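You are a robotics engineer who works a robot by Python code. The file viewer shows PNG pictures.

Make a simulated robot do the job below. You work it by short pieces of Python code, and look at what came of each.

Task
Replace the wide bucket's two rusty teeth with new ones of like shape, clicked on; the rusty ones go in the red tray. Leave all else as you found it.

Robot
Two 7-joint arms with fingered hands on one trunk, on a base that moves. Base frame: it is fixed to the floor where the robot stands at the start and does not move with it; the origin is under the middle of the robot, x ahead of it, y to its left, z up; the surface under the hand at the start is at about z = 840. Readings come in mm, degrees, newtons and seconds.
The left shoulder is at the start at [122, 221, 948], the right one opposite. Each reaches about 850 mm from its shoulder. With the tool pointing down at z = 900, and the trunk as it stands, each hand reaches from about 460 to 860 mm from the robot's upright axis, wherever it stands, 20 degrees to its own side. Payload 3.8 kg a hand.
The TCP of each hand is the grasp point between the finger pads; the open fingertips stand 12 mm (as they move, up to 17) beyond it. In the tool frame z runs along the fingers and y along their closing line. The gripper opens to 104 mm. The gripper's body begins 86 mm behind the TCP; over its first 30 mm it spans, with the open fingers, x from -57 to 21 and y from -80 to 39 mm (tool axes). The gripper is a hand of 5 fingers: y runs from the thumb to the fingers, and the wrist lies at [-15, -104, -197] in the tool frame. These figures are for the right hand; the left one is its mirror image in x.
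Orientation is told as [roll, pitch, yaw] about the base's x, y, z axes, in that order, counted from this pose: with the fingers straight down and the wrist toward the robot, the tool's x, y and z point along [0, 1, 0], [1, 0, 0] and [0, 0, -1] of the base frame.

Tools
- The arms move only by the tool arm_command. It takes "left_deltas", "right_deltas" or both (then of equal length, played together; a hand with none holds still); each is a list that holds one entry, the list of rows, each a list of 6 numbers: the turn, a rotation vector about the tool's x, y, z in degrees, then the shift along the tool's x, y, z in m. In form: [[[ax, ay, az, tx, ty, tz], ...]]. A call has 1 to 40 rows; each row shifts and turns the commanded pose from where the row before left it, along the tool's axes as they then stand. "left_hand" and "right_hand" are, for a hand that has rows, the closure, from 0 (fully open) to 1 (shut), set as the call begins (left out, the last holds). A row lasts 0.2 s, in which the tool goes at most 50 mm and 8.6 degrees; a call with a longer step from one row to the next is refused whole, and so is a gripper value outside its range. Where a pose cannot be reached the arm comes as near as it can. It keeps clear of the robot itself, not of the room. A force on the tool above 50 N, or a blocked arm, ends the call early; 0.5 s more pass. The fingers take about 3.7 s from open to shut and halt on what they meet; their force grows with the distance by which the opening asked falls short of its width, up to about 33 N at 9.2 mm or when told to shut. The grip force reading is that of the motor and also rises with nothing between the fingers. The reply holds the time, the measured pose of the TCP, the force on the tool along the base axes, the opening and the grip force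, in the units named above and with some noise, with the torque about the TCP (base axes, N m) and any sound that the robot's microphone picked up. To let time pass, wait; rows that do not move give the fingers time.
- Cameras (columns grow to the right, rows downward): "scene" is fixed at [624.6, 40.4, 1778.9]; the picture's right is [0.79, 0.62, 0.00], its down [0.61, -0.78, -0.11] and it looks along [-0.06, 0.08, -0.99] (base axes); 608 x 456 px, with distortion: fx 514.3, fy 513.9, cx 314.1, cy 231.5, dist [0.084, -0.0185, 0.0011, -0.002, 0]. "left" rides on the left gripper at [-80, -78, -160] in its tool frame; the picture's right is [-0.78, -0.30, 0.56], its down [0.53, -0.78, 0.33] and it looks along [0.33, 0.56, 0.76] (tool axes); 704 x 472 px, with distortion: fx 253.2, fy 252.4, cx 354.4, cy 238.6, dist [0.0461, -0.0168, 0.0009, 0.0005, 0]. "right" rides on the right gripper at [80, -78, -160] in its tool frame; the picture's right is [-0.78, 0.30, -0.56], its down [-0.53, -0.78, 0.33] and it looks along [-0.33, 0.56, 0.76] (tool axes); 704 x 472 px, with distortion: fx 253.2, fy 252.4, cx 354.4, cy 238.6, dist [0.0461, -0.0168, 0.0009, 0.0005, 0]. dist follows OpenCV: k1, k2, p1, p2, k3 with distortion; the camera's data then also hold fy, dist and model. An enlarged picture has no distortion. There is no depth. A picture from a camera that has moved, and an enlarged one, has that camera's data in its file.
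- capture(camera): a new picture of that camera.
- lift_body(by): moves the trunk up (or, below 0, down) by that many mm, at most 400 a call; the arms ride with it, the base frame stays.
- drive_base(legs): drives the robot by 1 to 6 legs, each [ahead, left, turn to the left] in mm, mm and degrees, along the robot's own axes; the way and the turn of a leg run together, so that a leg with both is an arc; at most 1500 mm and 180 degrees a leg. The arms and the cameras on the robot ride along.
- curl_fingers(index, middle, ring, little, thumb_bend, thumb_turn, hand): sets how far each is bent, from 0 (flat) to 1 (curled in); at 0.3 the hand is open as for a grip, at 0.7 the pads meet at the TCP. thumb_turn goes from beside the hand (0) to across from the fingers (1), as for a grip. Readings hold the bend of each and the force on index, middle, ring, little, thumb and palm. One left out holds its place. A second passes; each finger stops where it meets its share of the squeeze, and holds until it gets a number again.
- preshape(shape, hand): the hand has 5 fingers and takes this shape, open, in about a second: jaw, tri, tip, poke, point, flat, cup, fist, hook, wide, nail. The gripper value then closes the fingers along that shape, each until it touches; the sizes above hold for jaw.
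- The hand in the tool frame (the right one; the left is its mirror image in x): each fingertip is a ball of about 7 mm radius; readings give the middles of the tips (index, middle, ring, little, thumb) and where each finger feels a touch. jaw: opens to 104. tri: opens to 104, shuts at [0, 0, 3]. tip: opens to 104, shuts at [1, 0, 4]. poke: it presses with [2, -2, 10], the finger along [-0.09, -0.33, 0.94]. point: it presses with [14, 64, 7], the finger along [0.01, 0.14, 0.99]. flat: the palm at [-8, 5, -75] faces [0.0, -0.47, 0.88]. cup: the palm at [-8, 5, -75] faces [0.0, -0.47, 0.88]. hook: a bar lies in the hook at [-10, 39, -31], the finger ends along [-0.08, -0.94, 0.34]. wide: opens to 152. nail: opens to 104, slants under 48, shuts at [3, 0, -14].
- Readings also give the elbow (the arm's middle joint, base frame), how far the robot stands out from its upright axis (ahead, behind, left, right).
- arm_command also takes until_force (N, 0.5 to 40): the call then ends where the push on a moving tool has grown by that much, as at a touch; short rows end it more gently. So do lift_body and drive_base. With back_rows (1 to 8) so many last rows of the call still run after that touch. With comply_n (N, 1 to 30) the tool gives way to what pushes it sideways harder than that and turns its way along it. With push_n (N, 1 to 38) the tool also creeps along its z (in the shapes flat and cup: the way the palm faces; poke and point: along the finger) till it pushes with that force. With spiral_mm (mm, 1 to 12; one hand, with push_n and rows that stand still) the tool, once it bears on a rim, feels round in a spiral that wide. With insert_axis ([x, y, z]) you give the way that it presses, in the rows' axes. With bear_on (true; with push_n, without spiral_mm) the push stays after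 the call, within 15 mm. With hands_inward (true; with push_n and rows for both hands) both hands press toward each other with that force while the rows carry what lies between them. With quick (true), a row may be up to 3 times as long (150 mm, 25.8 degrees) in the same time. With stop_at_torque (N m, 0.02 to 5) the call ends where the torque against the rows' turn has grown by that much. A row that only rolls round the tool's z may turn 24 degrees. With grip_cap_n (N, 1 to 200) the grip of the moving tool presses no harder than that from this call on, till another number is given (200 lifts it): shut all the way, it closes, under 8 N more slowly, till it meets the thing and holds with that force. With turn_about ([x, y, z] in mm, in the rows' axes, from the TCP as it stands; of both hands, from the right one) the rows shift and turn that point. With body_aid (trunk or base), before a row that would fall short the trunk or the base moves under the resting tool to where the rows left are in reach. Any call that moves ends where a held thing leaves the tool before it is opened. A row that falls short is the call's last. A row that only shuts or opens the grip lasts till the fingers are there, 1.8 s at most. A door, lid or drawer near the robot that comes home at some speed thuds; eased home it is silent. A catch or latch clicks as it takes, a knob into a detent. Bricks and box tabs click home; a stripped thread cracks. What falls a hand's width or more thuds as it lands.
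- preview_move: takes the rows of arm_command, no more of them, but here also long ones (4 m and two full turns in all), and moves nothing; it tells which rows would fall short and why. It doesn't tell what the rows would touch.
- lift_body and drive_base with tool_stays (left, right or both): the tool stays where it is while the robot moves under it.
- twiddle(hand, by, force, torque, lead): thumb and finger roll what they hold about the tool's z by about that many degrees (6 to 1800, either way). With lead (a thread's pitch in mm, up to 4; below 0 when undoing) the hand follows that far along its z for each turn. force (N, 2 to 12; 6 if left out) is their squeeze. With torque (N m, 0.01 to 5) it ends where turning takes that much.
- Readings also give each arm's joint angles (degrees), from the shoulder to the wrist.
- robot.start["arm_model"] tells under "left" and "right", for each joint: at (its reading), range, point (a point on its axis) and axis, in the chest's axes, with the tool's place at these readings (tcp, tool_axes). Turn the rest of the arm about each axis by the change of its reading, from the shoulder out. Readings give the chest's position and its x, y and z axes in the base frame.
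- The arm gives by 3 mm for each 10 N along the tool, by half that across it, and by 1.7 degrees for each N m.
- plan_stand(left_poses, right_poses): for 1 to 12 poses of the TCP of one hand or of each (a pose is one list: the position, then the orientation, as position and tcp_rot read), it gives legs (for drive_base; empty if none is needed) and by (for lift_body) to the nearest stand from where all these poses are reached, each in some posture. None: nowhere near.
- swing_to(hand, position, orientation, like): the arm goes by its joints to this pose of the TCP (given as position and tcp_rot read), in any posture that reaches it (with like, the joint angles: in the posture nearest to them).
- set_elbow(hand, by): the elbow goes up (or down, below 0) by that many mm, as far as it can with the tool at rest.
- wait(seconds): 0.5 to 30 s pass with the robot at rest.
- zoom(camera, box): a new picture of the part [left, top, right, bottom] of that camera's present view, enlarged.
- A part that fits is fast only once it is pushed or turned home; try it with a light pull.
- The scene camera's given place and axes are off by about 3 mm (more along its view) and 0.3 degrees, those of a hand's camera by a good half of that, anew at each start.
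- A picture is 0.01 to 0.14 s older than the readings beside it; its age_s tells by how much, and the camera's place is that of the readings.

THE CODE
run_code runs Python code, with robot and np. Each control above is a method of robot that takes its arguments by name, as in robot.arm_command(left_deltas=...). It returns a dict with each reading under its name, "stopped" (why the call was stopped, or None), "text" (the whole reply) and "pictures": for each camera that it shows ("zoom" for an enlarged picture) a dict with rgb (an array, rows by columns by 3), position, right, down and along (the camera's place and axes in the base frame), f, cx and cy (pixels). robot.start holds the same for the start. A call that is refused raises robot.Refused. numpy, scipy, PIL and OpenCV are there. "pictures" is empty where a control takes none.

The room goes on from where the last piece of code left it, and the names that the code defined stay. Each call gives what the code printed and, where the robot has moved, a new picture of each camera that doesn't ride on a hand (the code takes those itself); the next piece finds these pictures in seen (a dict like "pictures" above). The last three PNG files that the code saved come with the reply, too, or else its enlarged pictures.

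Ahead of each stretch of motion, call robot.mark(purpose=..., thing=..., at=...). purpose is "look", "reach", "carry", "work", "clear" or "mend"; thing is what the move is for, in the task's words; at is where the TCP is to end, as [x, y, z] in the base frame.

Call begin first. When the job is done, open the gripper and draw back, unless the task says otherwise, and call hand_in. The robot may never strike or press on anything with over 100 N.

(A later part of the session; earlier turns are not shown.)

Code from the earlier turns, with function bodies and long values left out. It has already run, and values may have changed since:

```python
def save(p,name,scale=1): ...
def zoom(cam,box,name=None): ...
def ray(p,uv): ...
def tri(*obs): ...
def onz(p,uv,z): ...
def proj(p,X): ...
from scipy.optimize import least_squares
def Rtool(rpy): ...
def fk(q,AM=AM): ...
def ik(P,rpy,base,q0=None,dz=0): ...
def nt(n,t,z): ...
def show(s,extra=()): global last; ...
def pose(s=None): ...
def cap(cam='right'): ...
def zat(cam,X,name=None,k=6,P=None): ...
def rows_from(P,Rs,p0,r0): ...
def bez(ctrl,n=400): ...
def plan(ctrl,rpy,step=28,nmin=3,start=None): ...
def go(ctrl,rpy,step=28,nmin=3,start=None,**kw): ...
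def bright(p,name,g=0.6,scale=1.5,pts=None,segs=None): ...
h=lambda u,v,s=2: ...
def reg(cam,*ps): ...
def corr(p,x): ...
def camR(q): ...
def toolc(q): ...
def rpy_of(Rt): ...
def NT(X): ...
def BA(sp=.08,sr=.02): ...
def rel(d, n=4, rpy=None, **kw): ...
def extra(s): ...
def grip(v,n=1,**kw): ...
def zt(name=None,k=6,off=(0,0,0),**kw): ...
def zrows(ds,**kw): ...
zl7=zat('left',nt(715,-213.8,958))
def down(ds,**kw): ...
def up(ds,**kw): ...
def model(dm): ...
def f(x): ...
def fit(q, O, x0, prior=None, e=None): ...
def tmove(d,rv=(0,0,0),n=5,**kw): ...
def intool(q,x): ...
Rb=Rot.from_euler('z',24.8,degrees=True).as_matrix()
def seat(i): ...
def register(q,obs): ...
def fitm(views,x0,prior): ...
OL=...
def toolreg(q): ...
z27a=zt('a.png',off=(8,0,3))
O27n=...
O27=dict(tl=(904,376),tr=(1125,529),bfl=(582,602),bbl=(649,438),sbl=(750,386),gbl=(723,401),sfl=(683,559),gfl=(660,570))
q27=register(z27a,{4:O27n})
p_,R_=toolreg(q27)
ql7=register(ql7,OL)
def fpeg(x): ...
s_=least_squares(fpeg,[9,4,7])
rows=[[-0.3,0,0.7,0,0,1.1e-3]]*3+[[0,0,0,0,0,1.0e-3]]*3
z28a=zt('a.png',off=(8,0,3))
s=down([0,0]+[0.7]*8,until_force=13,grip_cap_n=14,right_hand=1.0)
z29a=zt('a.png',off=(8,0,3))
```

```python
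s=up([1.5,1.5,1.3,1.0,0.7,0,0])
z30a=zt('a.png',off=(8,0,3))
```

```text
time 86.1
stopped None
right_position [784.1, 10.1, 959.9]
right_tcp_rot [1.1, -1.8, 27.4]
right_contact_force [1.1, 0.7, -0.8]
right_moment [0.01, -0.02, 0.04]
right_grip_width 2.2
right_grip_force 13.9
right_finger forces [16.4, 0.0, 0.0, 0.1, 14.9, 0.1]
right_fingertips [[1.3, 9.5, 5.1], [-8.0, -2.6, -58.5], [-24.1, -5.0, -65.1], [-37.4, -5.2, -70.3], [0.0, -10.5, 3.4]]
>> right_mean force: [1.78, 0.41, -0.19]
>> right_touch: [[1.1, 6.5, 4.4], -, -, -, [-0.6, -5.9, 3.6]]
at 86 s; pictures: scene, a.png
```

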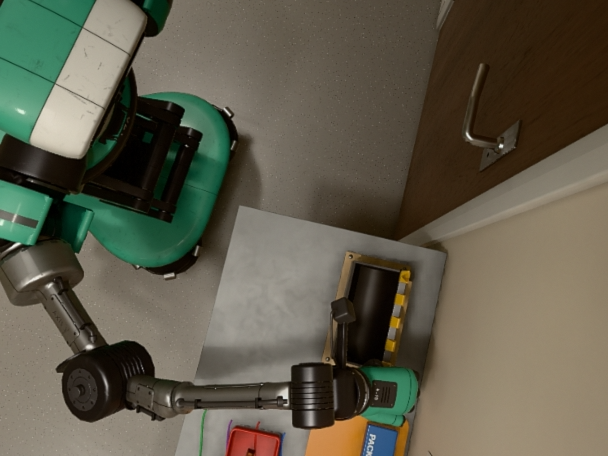

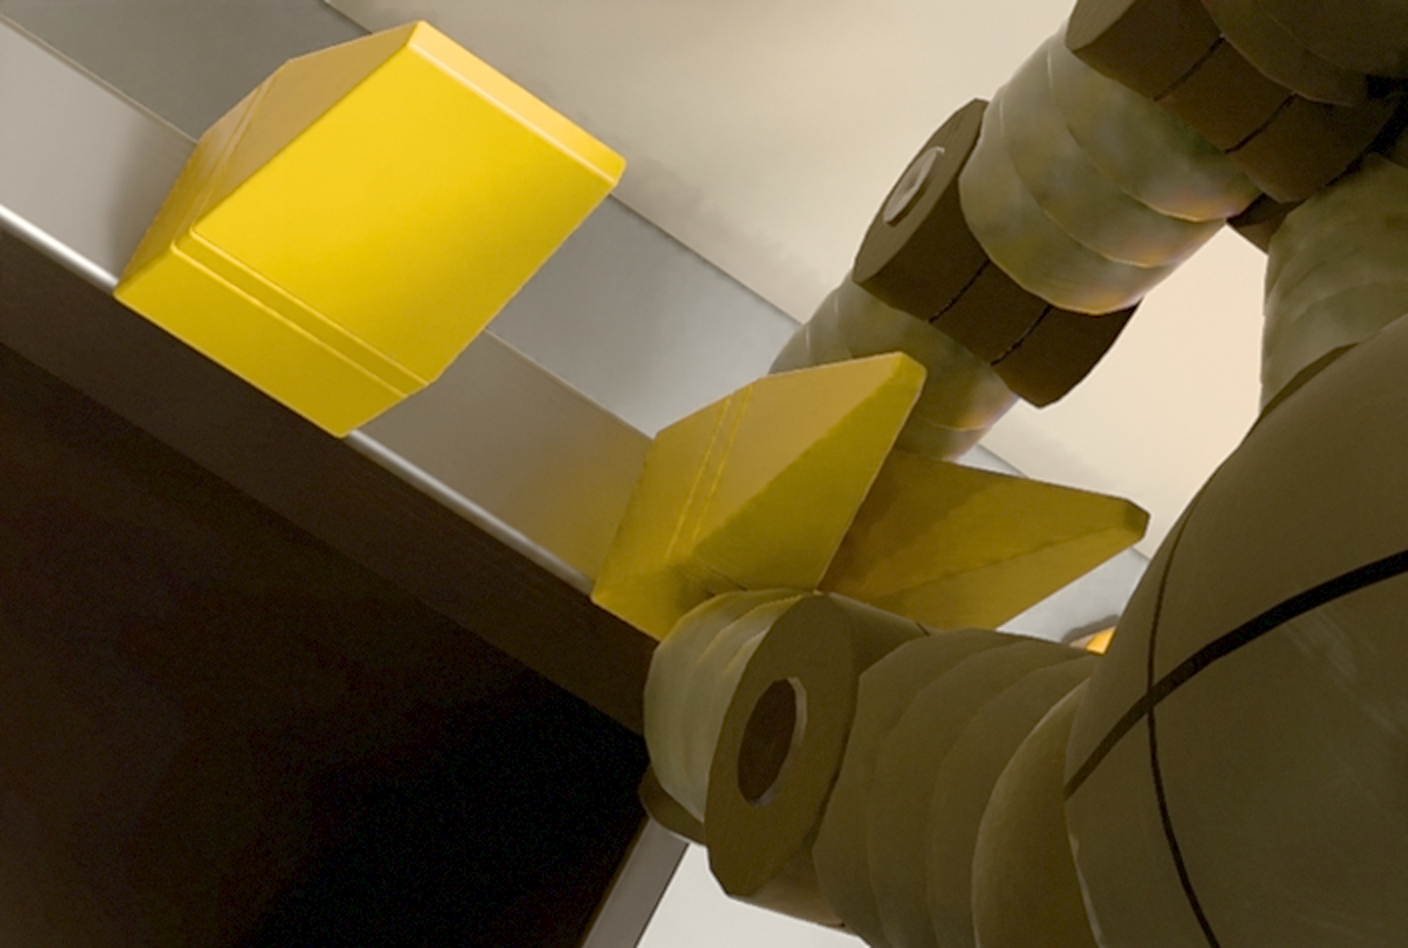

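```python
s=up([0.8,0.8,0,0])
z31a=zt('a.png',off=(8,0,3))
```

```text
time 87.0
stopped None
right_position [784.3, 9.9, 960.3]
right_tcp_rot [1.1, -1.8, 27.4]
right_contact_force [1.3, 1.4, -2.7]
right_moment [0.02, 0.0, 0.02]
right_grip_width 2.2
right_grip_force 14.0
right_finger forces [16.0, 0.0, 0.0, 0.0, 14.6, 0.0]
right_fingertips [[1.3, 9.5, 5.1], [-8.0, -2.6, -58.5], [-24.1, -5.0, -65.1], [-37.4, -5.2, -70.3], [0.8, -10.6, 4.3]]
>> right_mean force: [1.69, 1.12, -2.23]
>> right_touch: [[0.9, 6.9, 4.9], -, -, -, [0.4, -5.6, 3.8]]
at 87 s; pictures: scene, a.png
```

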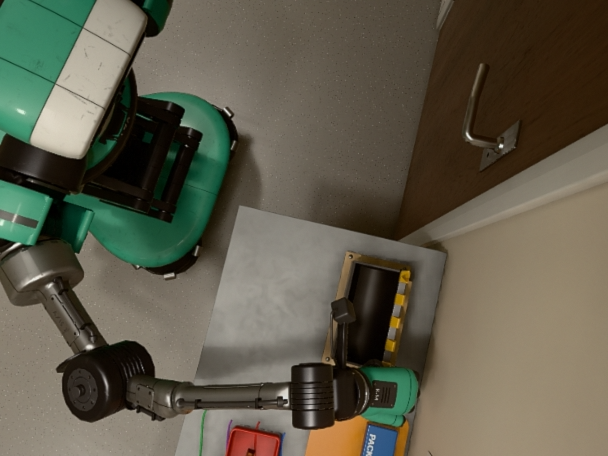

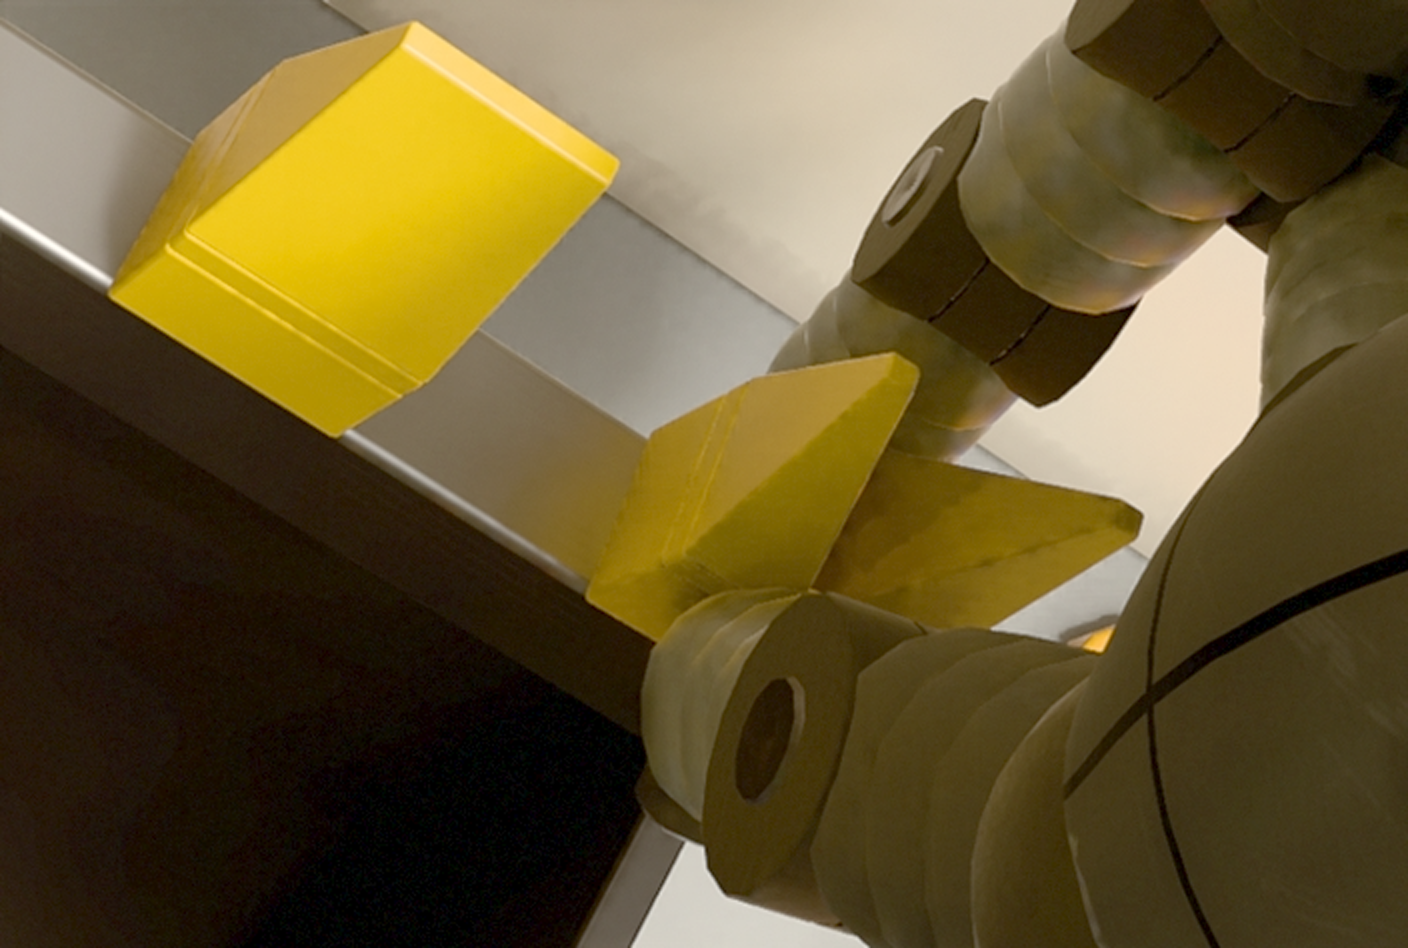

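```python
end=nt(480,-450,1045)
robot.mark(purpose='clear',thing='new twin-point tooth',at=list(end))
s=grip(0.68)
ft=s['right_fingertips']
assert ft[0][1]>16 and ft[4][1]<-16
ctrl=[nt(716,-323,1025),nt(680,-340,1045),end]
rows,P=plan(ctrl,[0,0,20],step=22);print(np.array([NT(x) for x in P]));pv=robot.preview_move(right_deltas=[rows])['text'];print(pv)
assert 'every row is in reach' in pv
s=go(ctrl,[0,0,20],step=22,right_hand=0.0);extra(s)
RF=cap();bright(RF,'a.png',g=0.9)
zf1=zat('right',nt(718,-250,960),P=RF,k=4);reg('right',zf1);bright(zf1,'b.png',scale=2,g=0.9)
zf2=zat('right',nt(540,-545,855),P=RF);bright(zf2,'c.png',scale=1.5,g=0.8)
```

```text
time 88.7
stopped None
right_position [785.7, 10.3, 959.3]
right_tcp_rot [1.1, -1.8, 27.4]
right_contact_force [0.0, 0.8, 0.2]
right_moment [0.01, 0.02, 0.01]
right_grip_width 31.5
right_grip_force 0.0
right_finger forces [0.0, 0.0, 0.1, 0.0, 0.0, 0.0]
right_fingertips [[0.4, 24.3, 3.6], [-8.5, -3.6, -47.8], [-25.6, -6.8, -55.8], [-37.0, -8.6, -63.6], [0.5, -24.3, 3.2]]
>> right_mean force: [0.47, 0.31, -0.83]
[[ 716.37 -322.76  963.27]
 [ 715.56 -323.16  974.41]
 [ 711.77 -325.05  991.12]
 [ 700.7  -330.72 1009.38]
 [ 681.19 -340.92 1023.25]
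 [ 656.86 -353.82 1031.96]
 [ 630.33 -368.04 1037.34]
 [ 603.09 -382.75 1040.68]
 [ 576.27 -397.31 1042.71]
 [ 550.89 -411.14 1043.9 ]
 [ 527.96 -423.68 1044.54]
 [ 508.43 -434.38 1044.85]
 [ 493.28 -442.7  1044.97]
 [ 483.48 -448.09 1045.  ]
 [ 480.   -450.   1045.  ]]
every row is in reach
right fingertips at the last pose, as now bent (base frame): [[647.0, -197.0, 1042.0], [624.0, -214.0, 1093.0], [626.0, -231.0, 1101.0], [630.0, -243.0, 1108.0], [601.0, -214.0, 1042.0]]
time 92.2
stopped None
right_position [623.2, -204.0, 1045.6]
right_tcp_rot [0.0, -0.4, 19.8]
right_contact_force [0.4, -0.3, 0.1]
right_moment [0.02, 0.01, 0.0]
right_grip_width 96.9
right_grip_force 0.2
right_finger forces [0.0, 0.1, 0.1, 0.1, 0.1, 0.0]
right_fingertips [[-0.5, 56.8, 3.1], [-8.2, -3.4, -47.1], [-25.0, -7.0, -54.6], [-36.0, -8.9, -61.9], [0.3, -58.9, 2.2]]
at 93 s; pictures: scene, a.png, b.png, c.png
```

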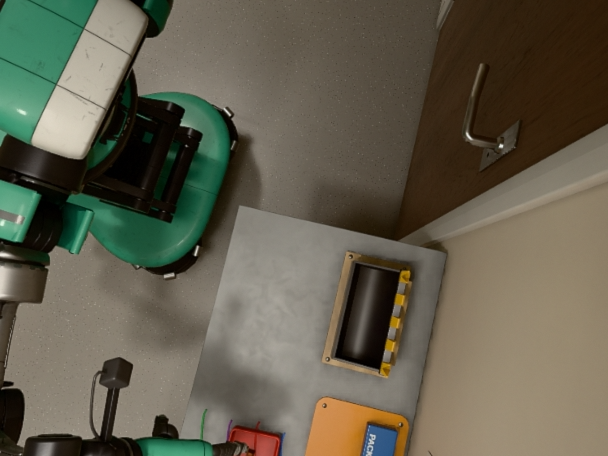

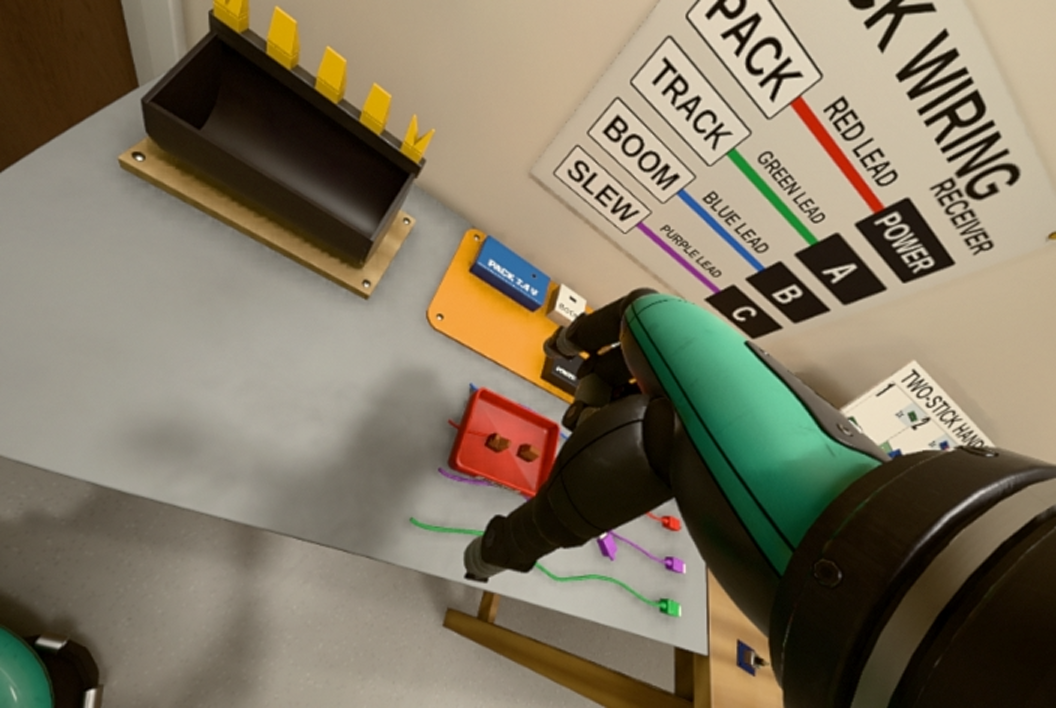

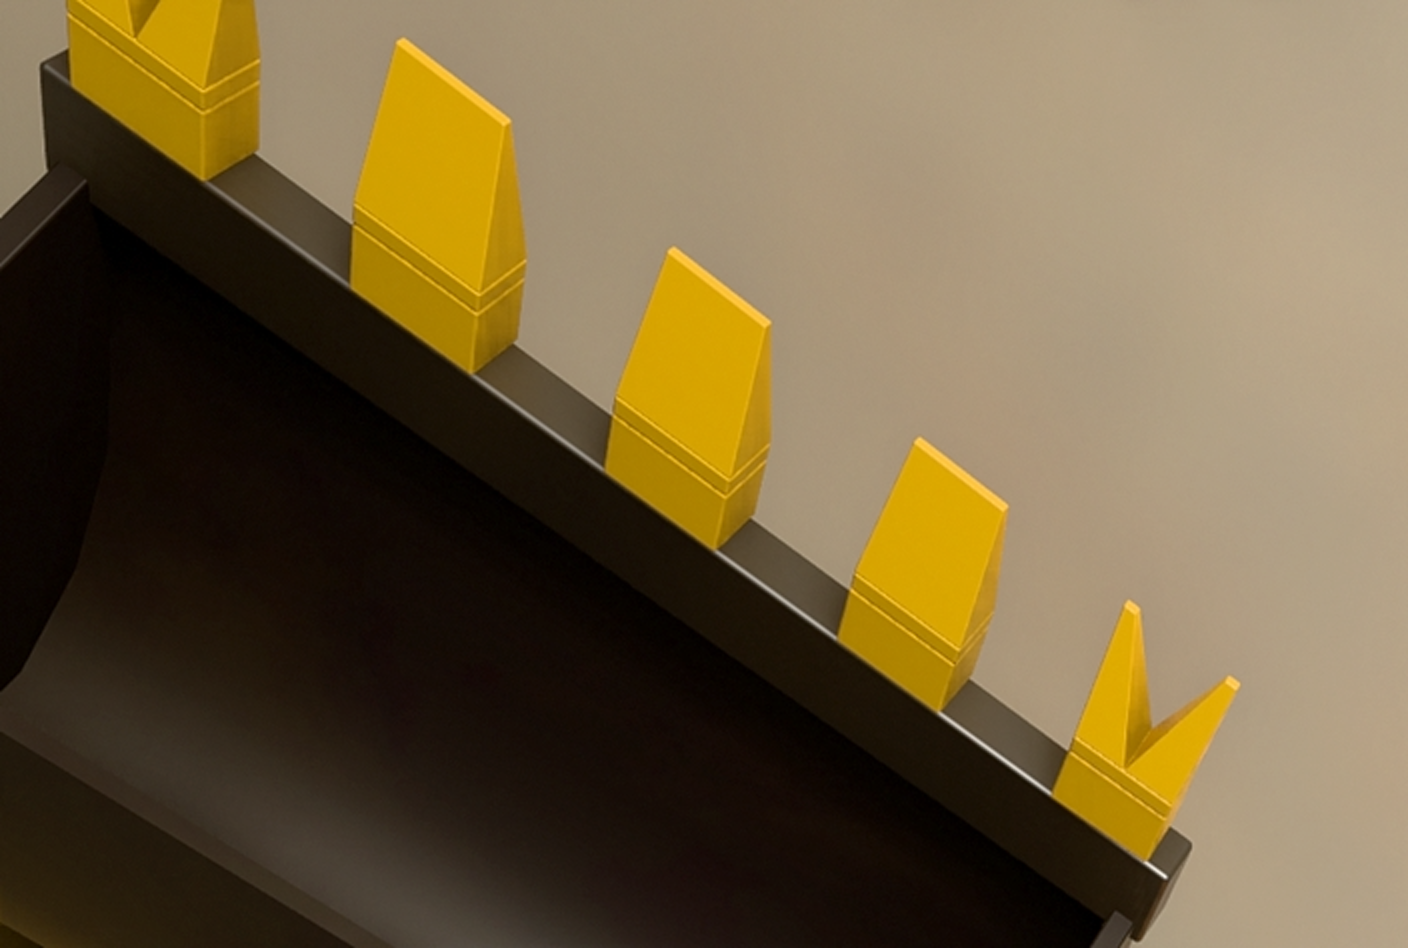

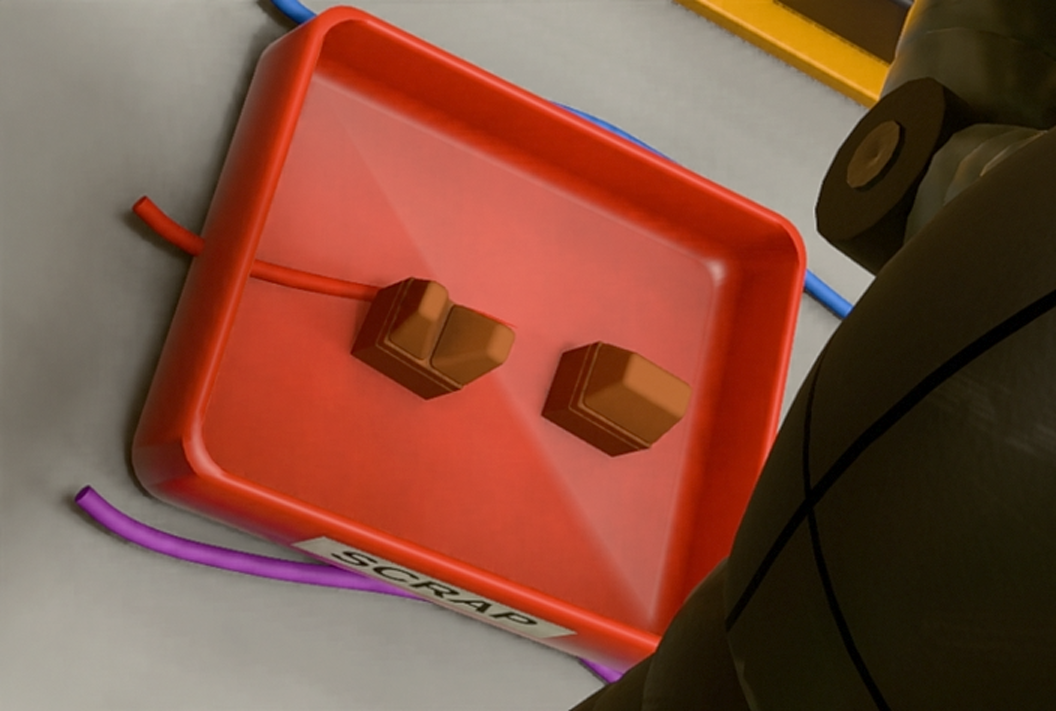

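Request:
hand_in()

```text
Handed in.
```

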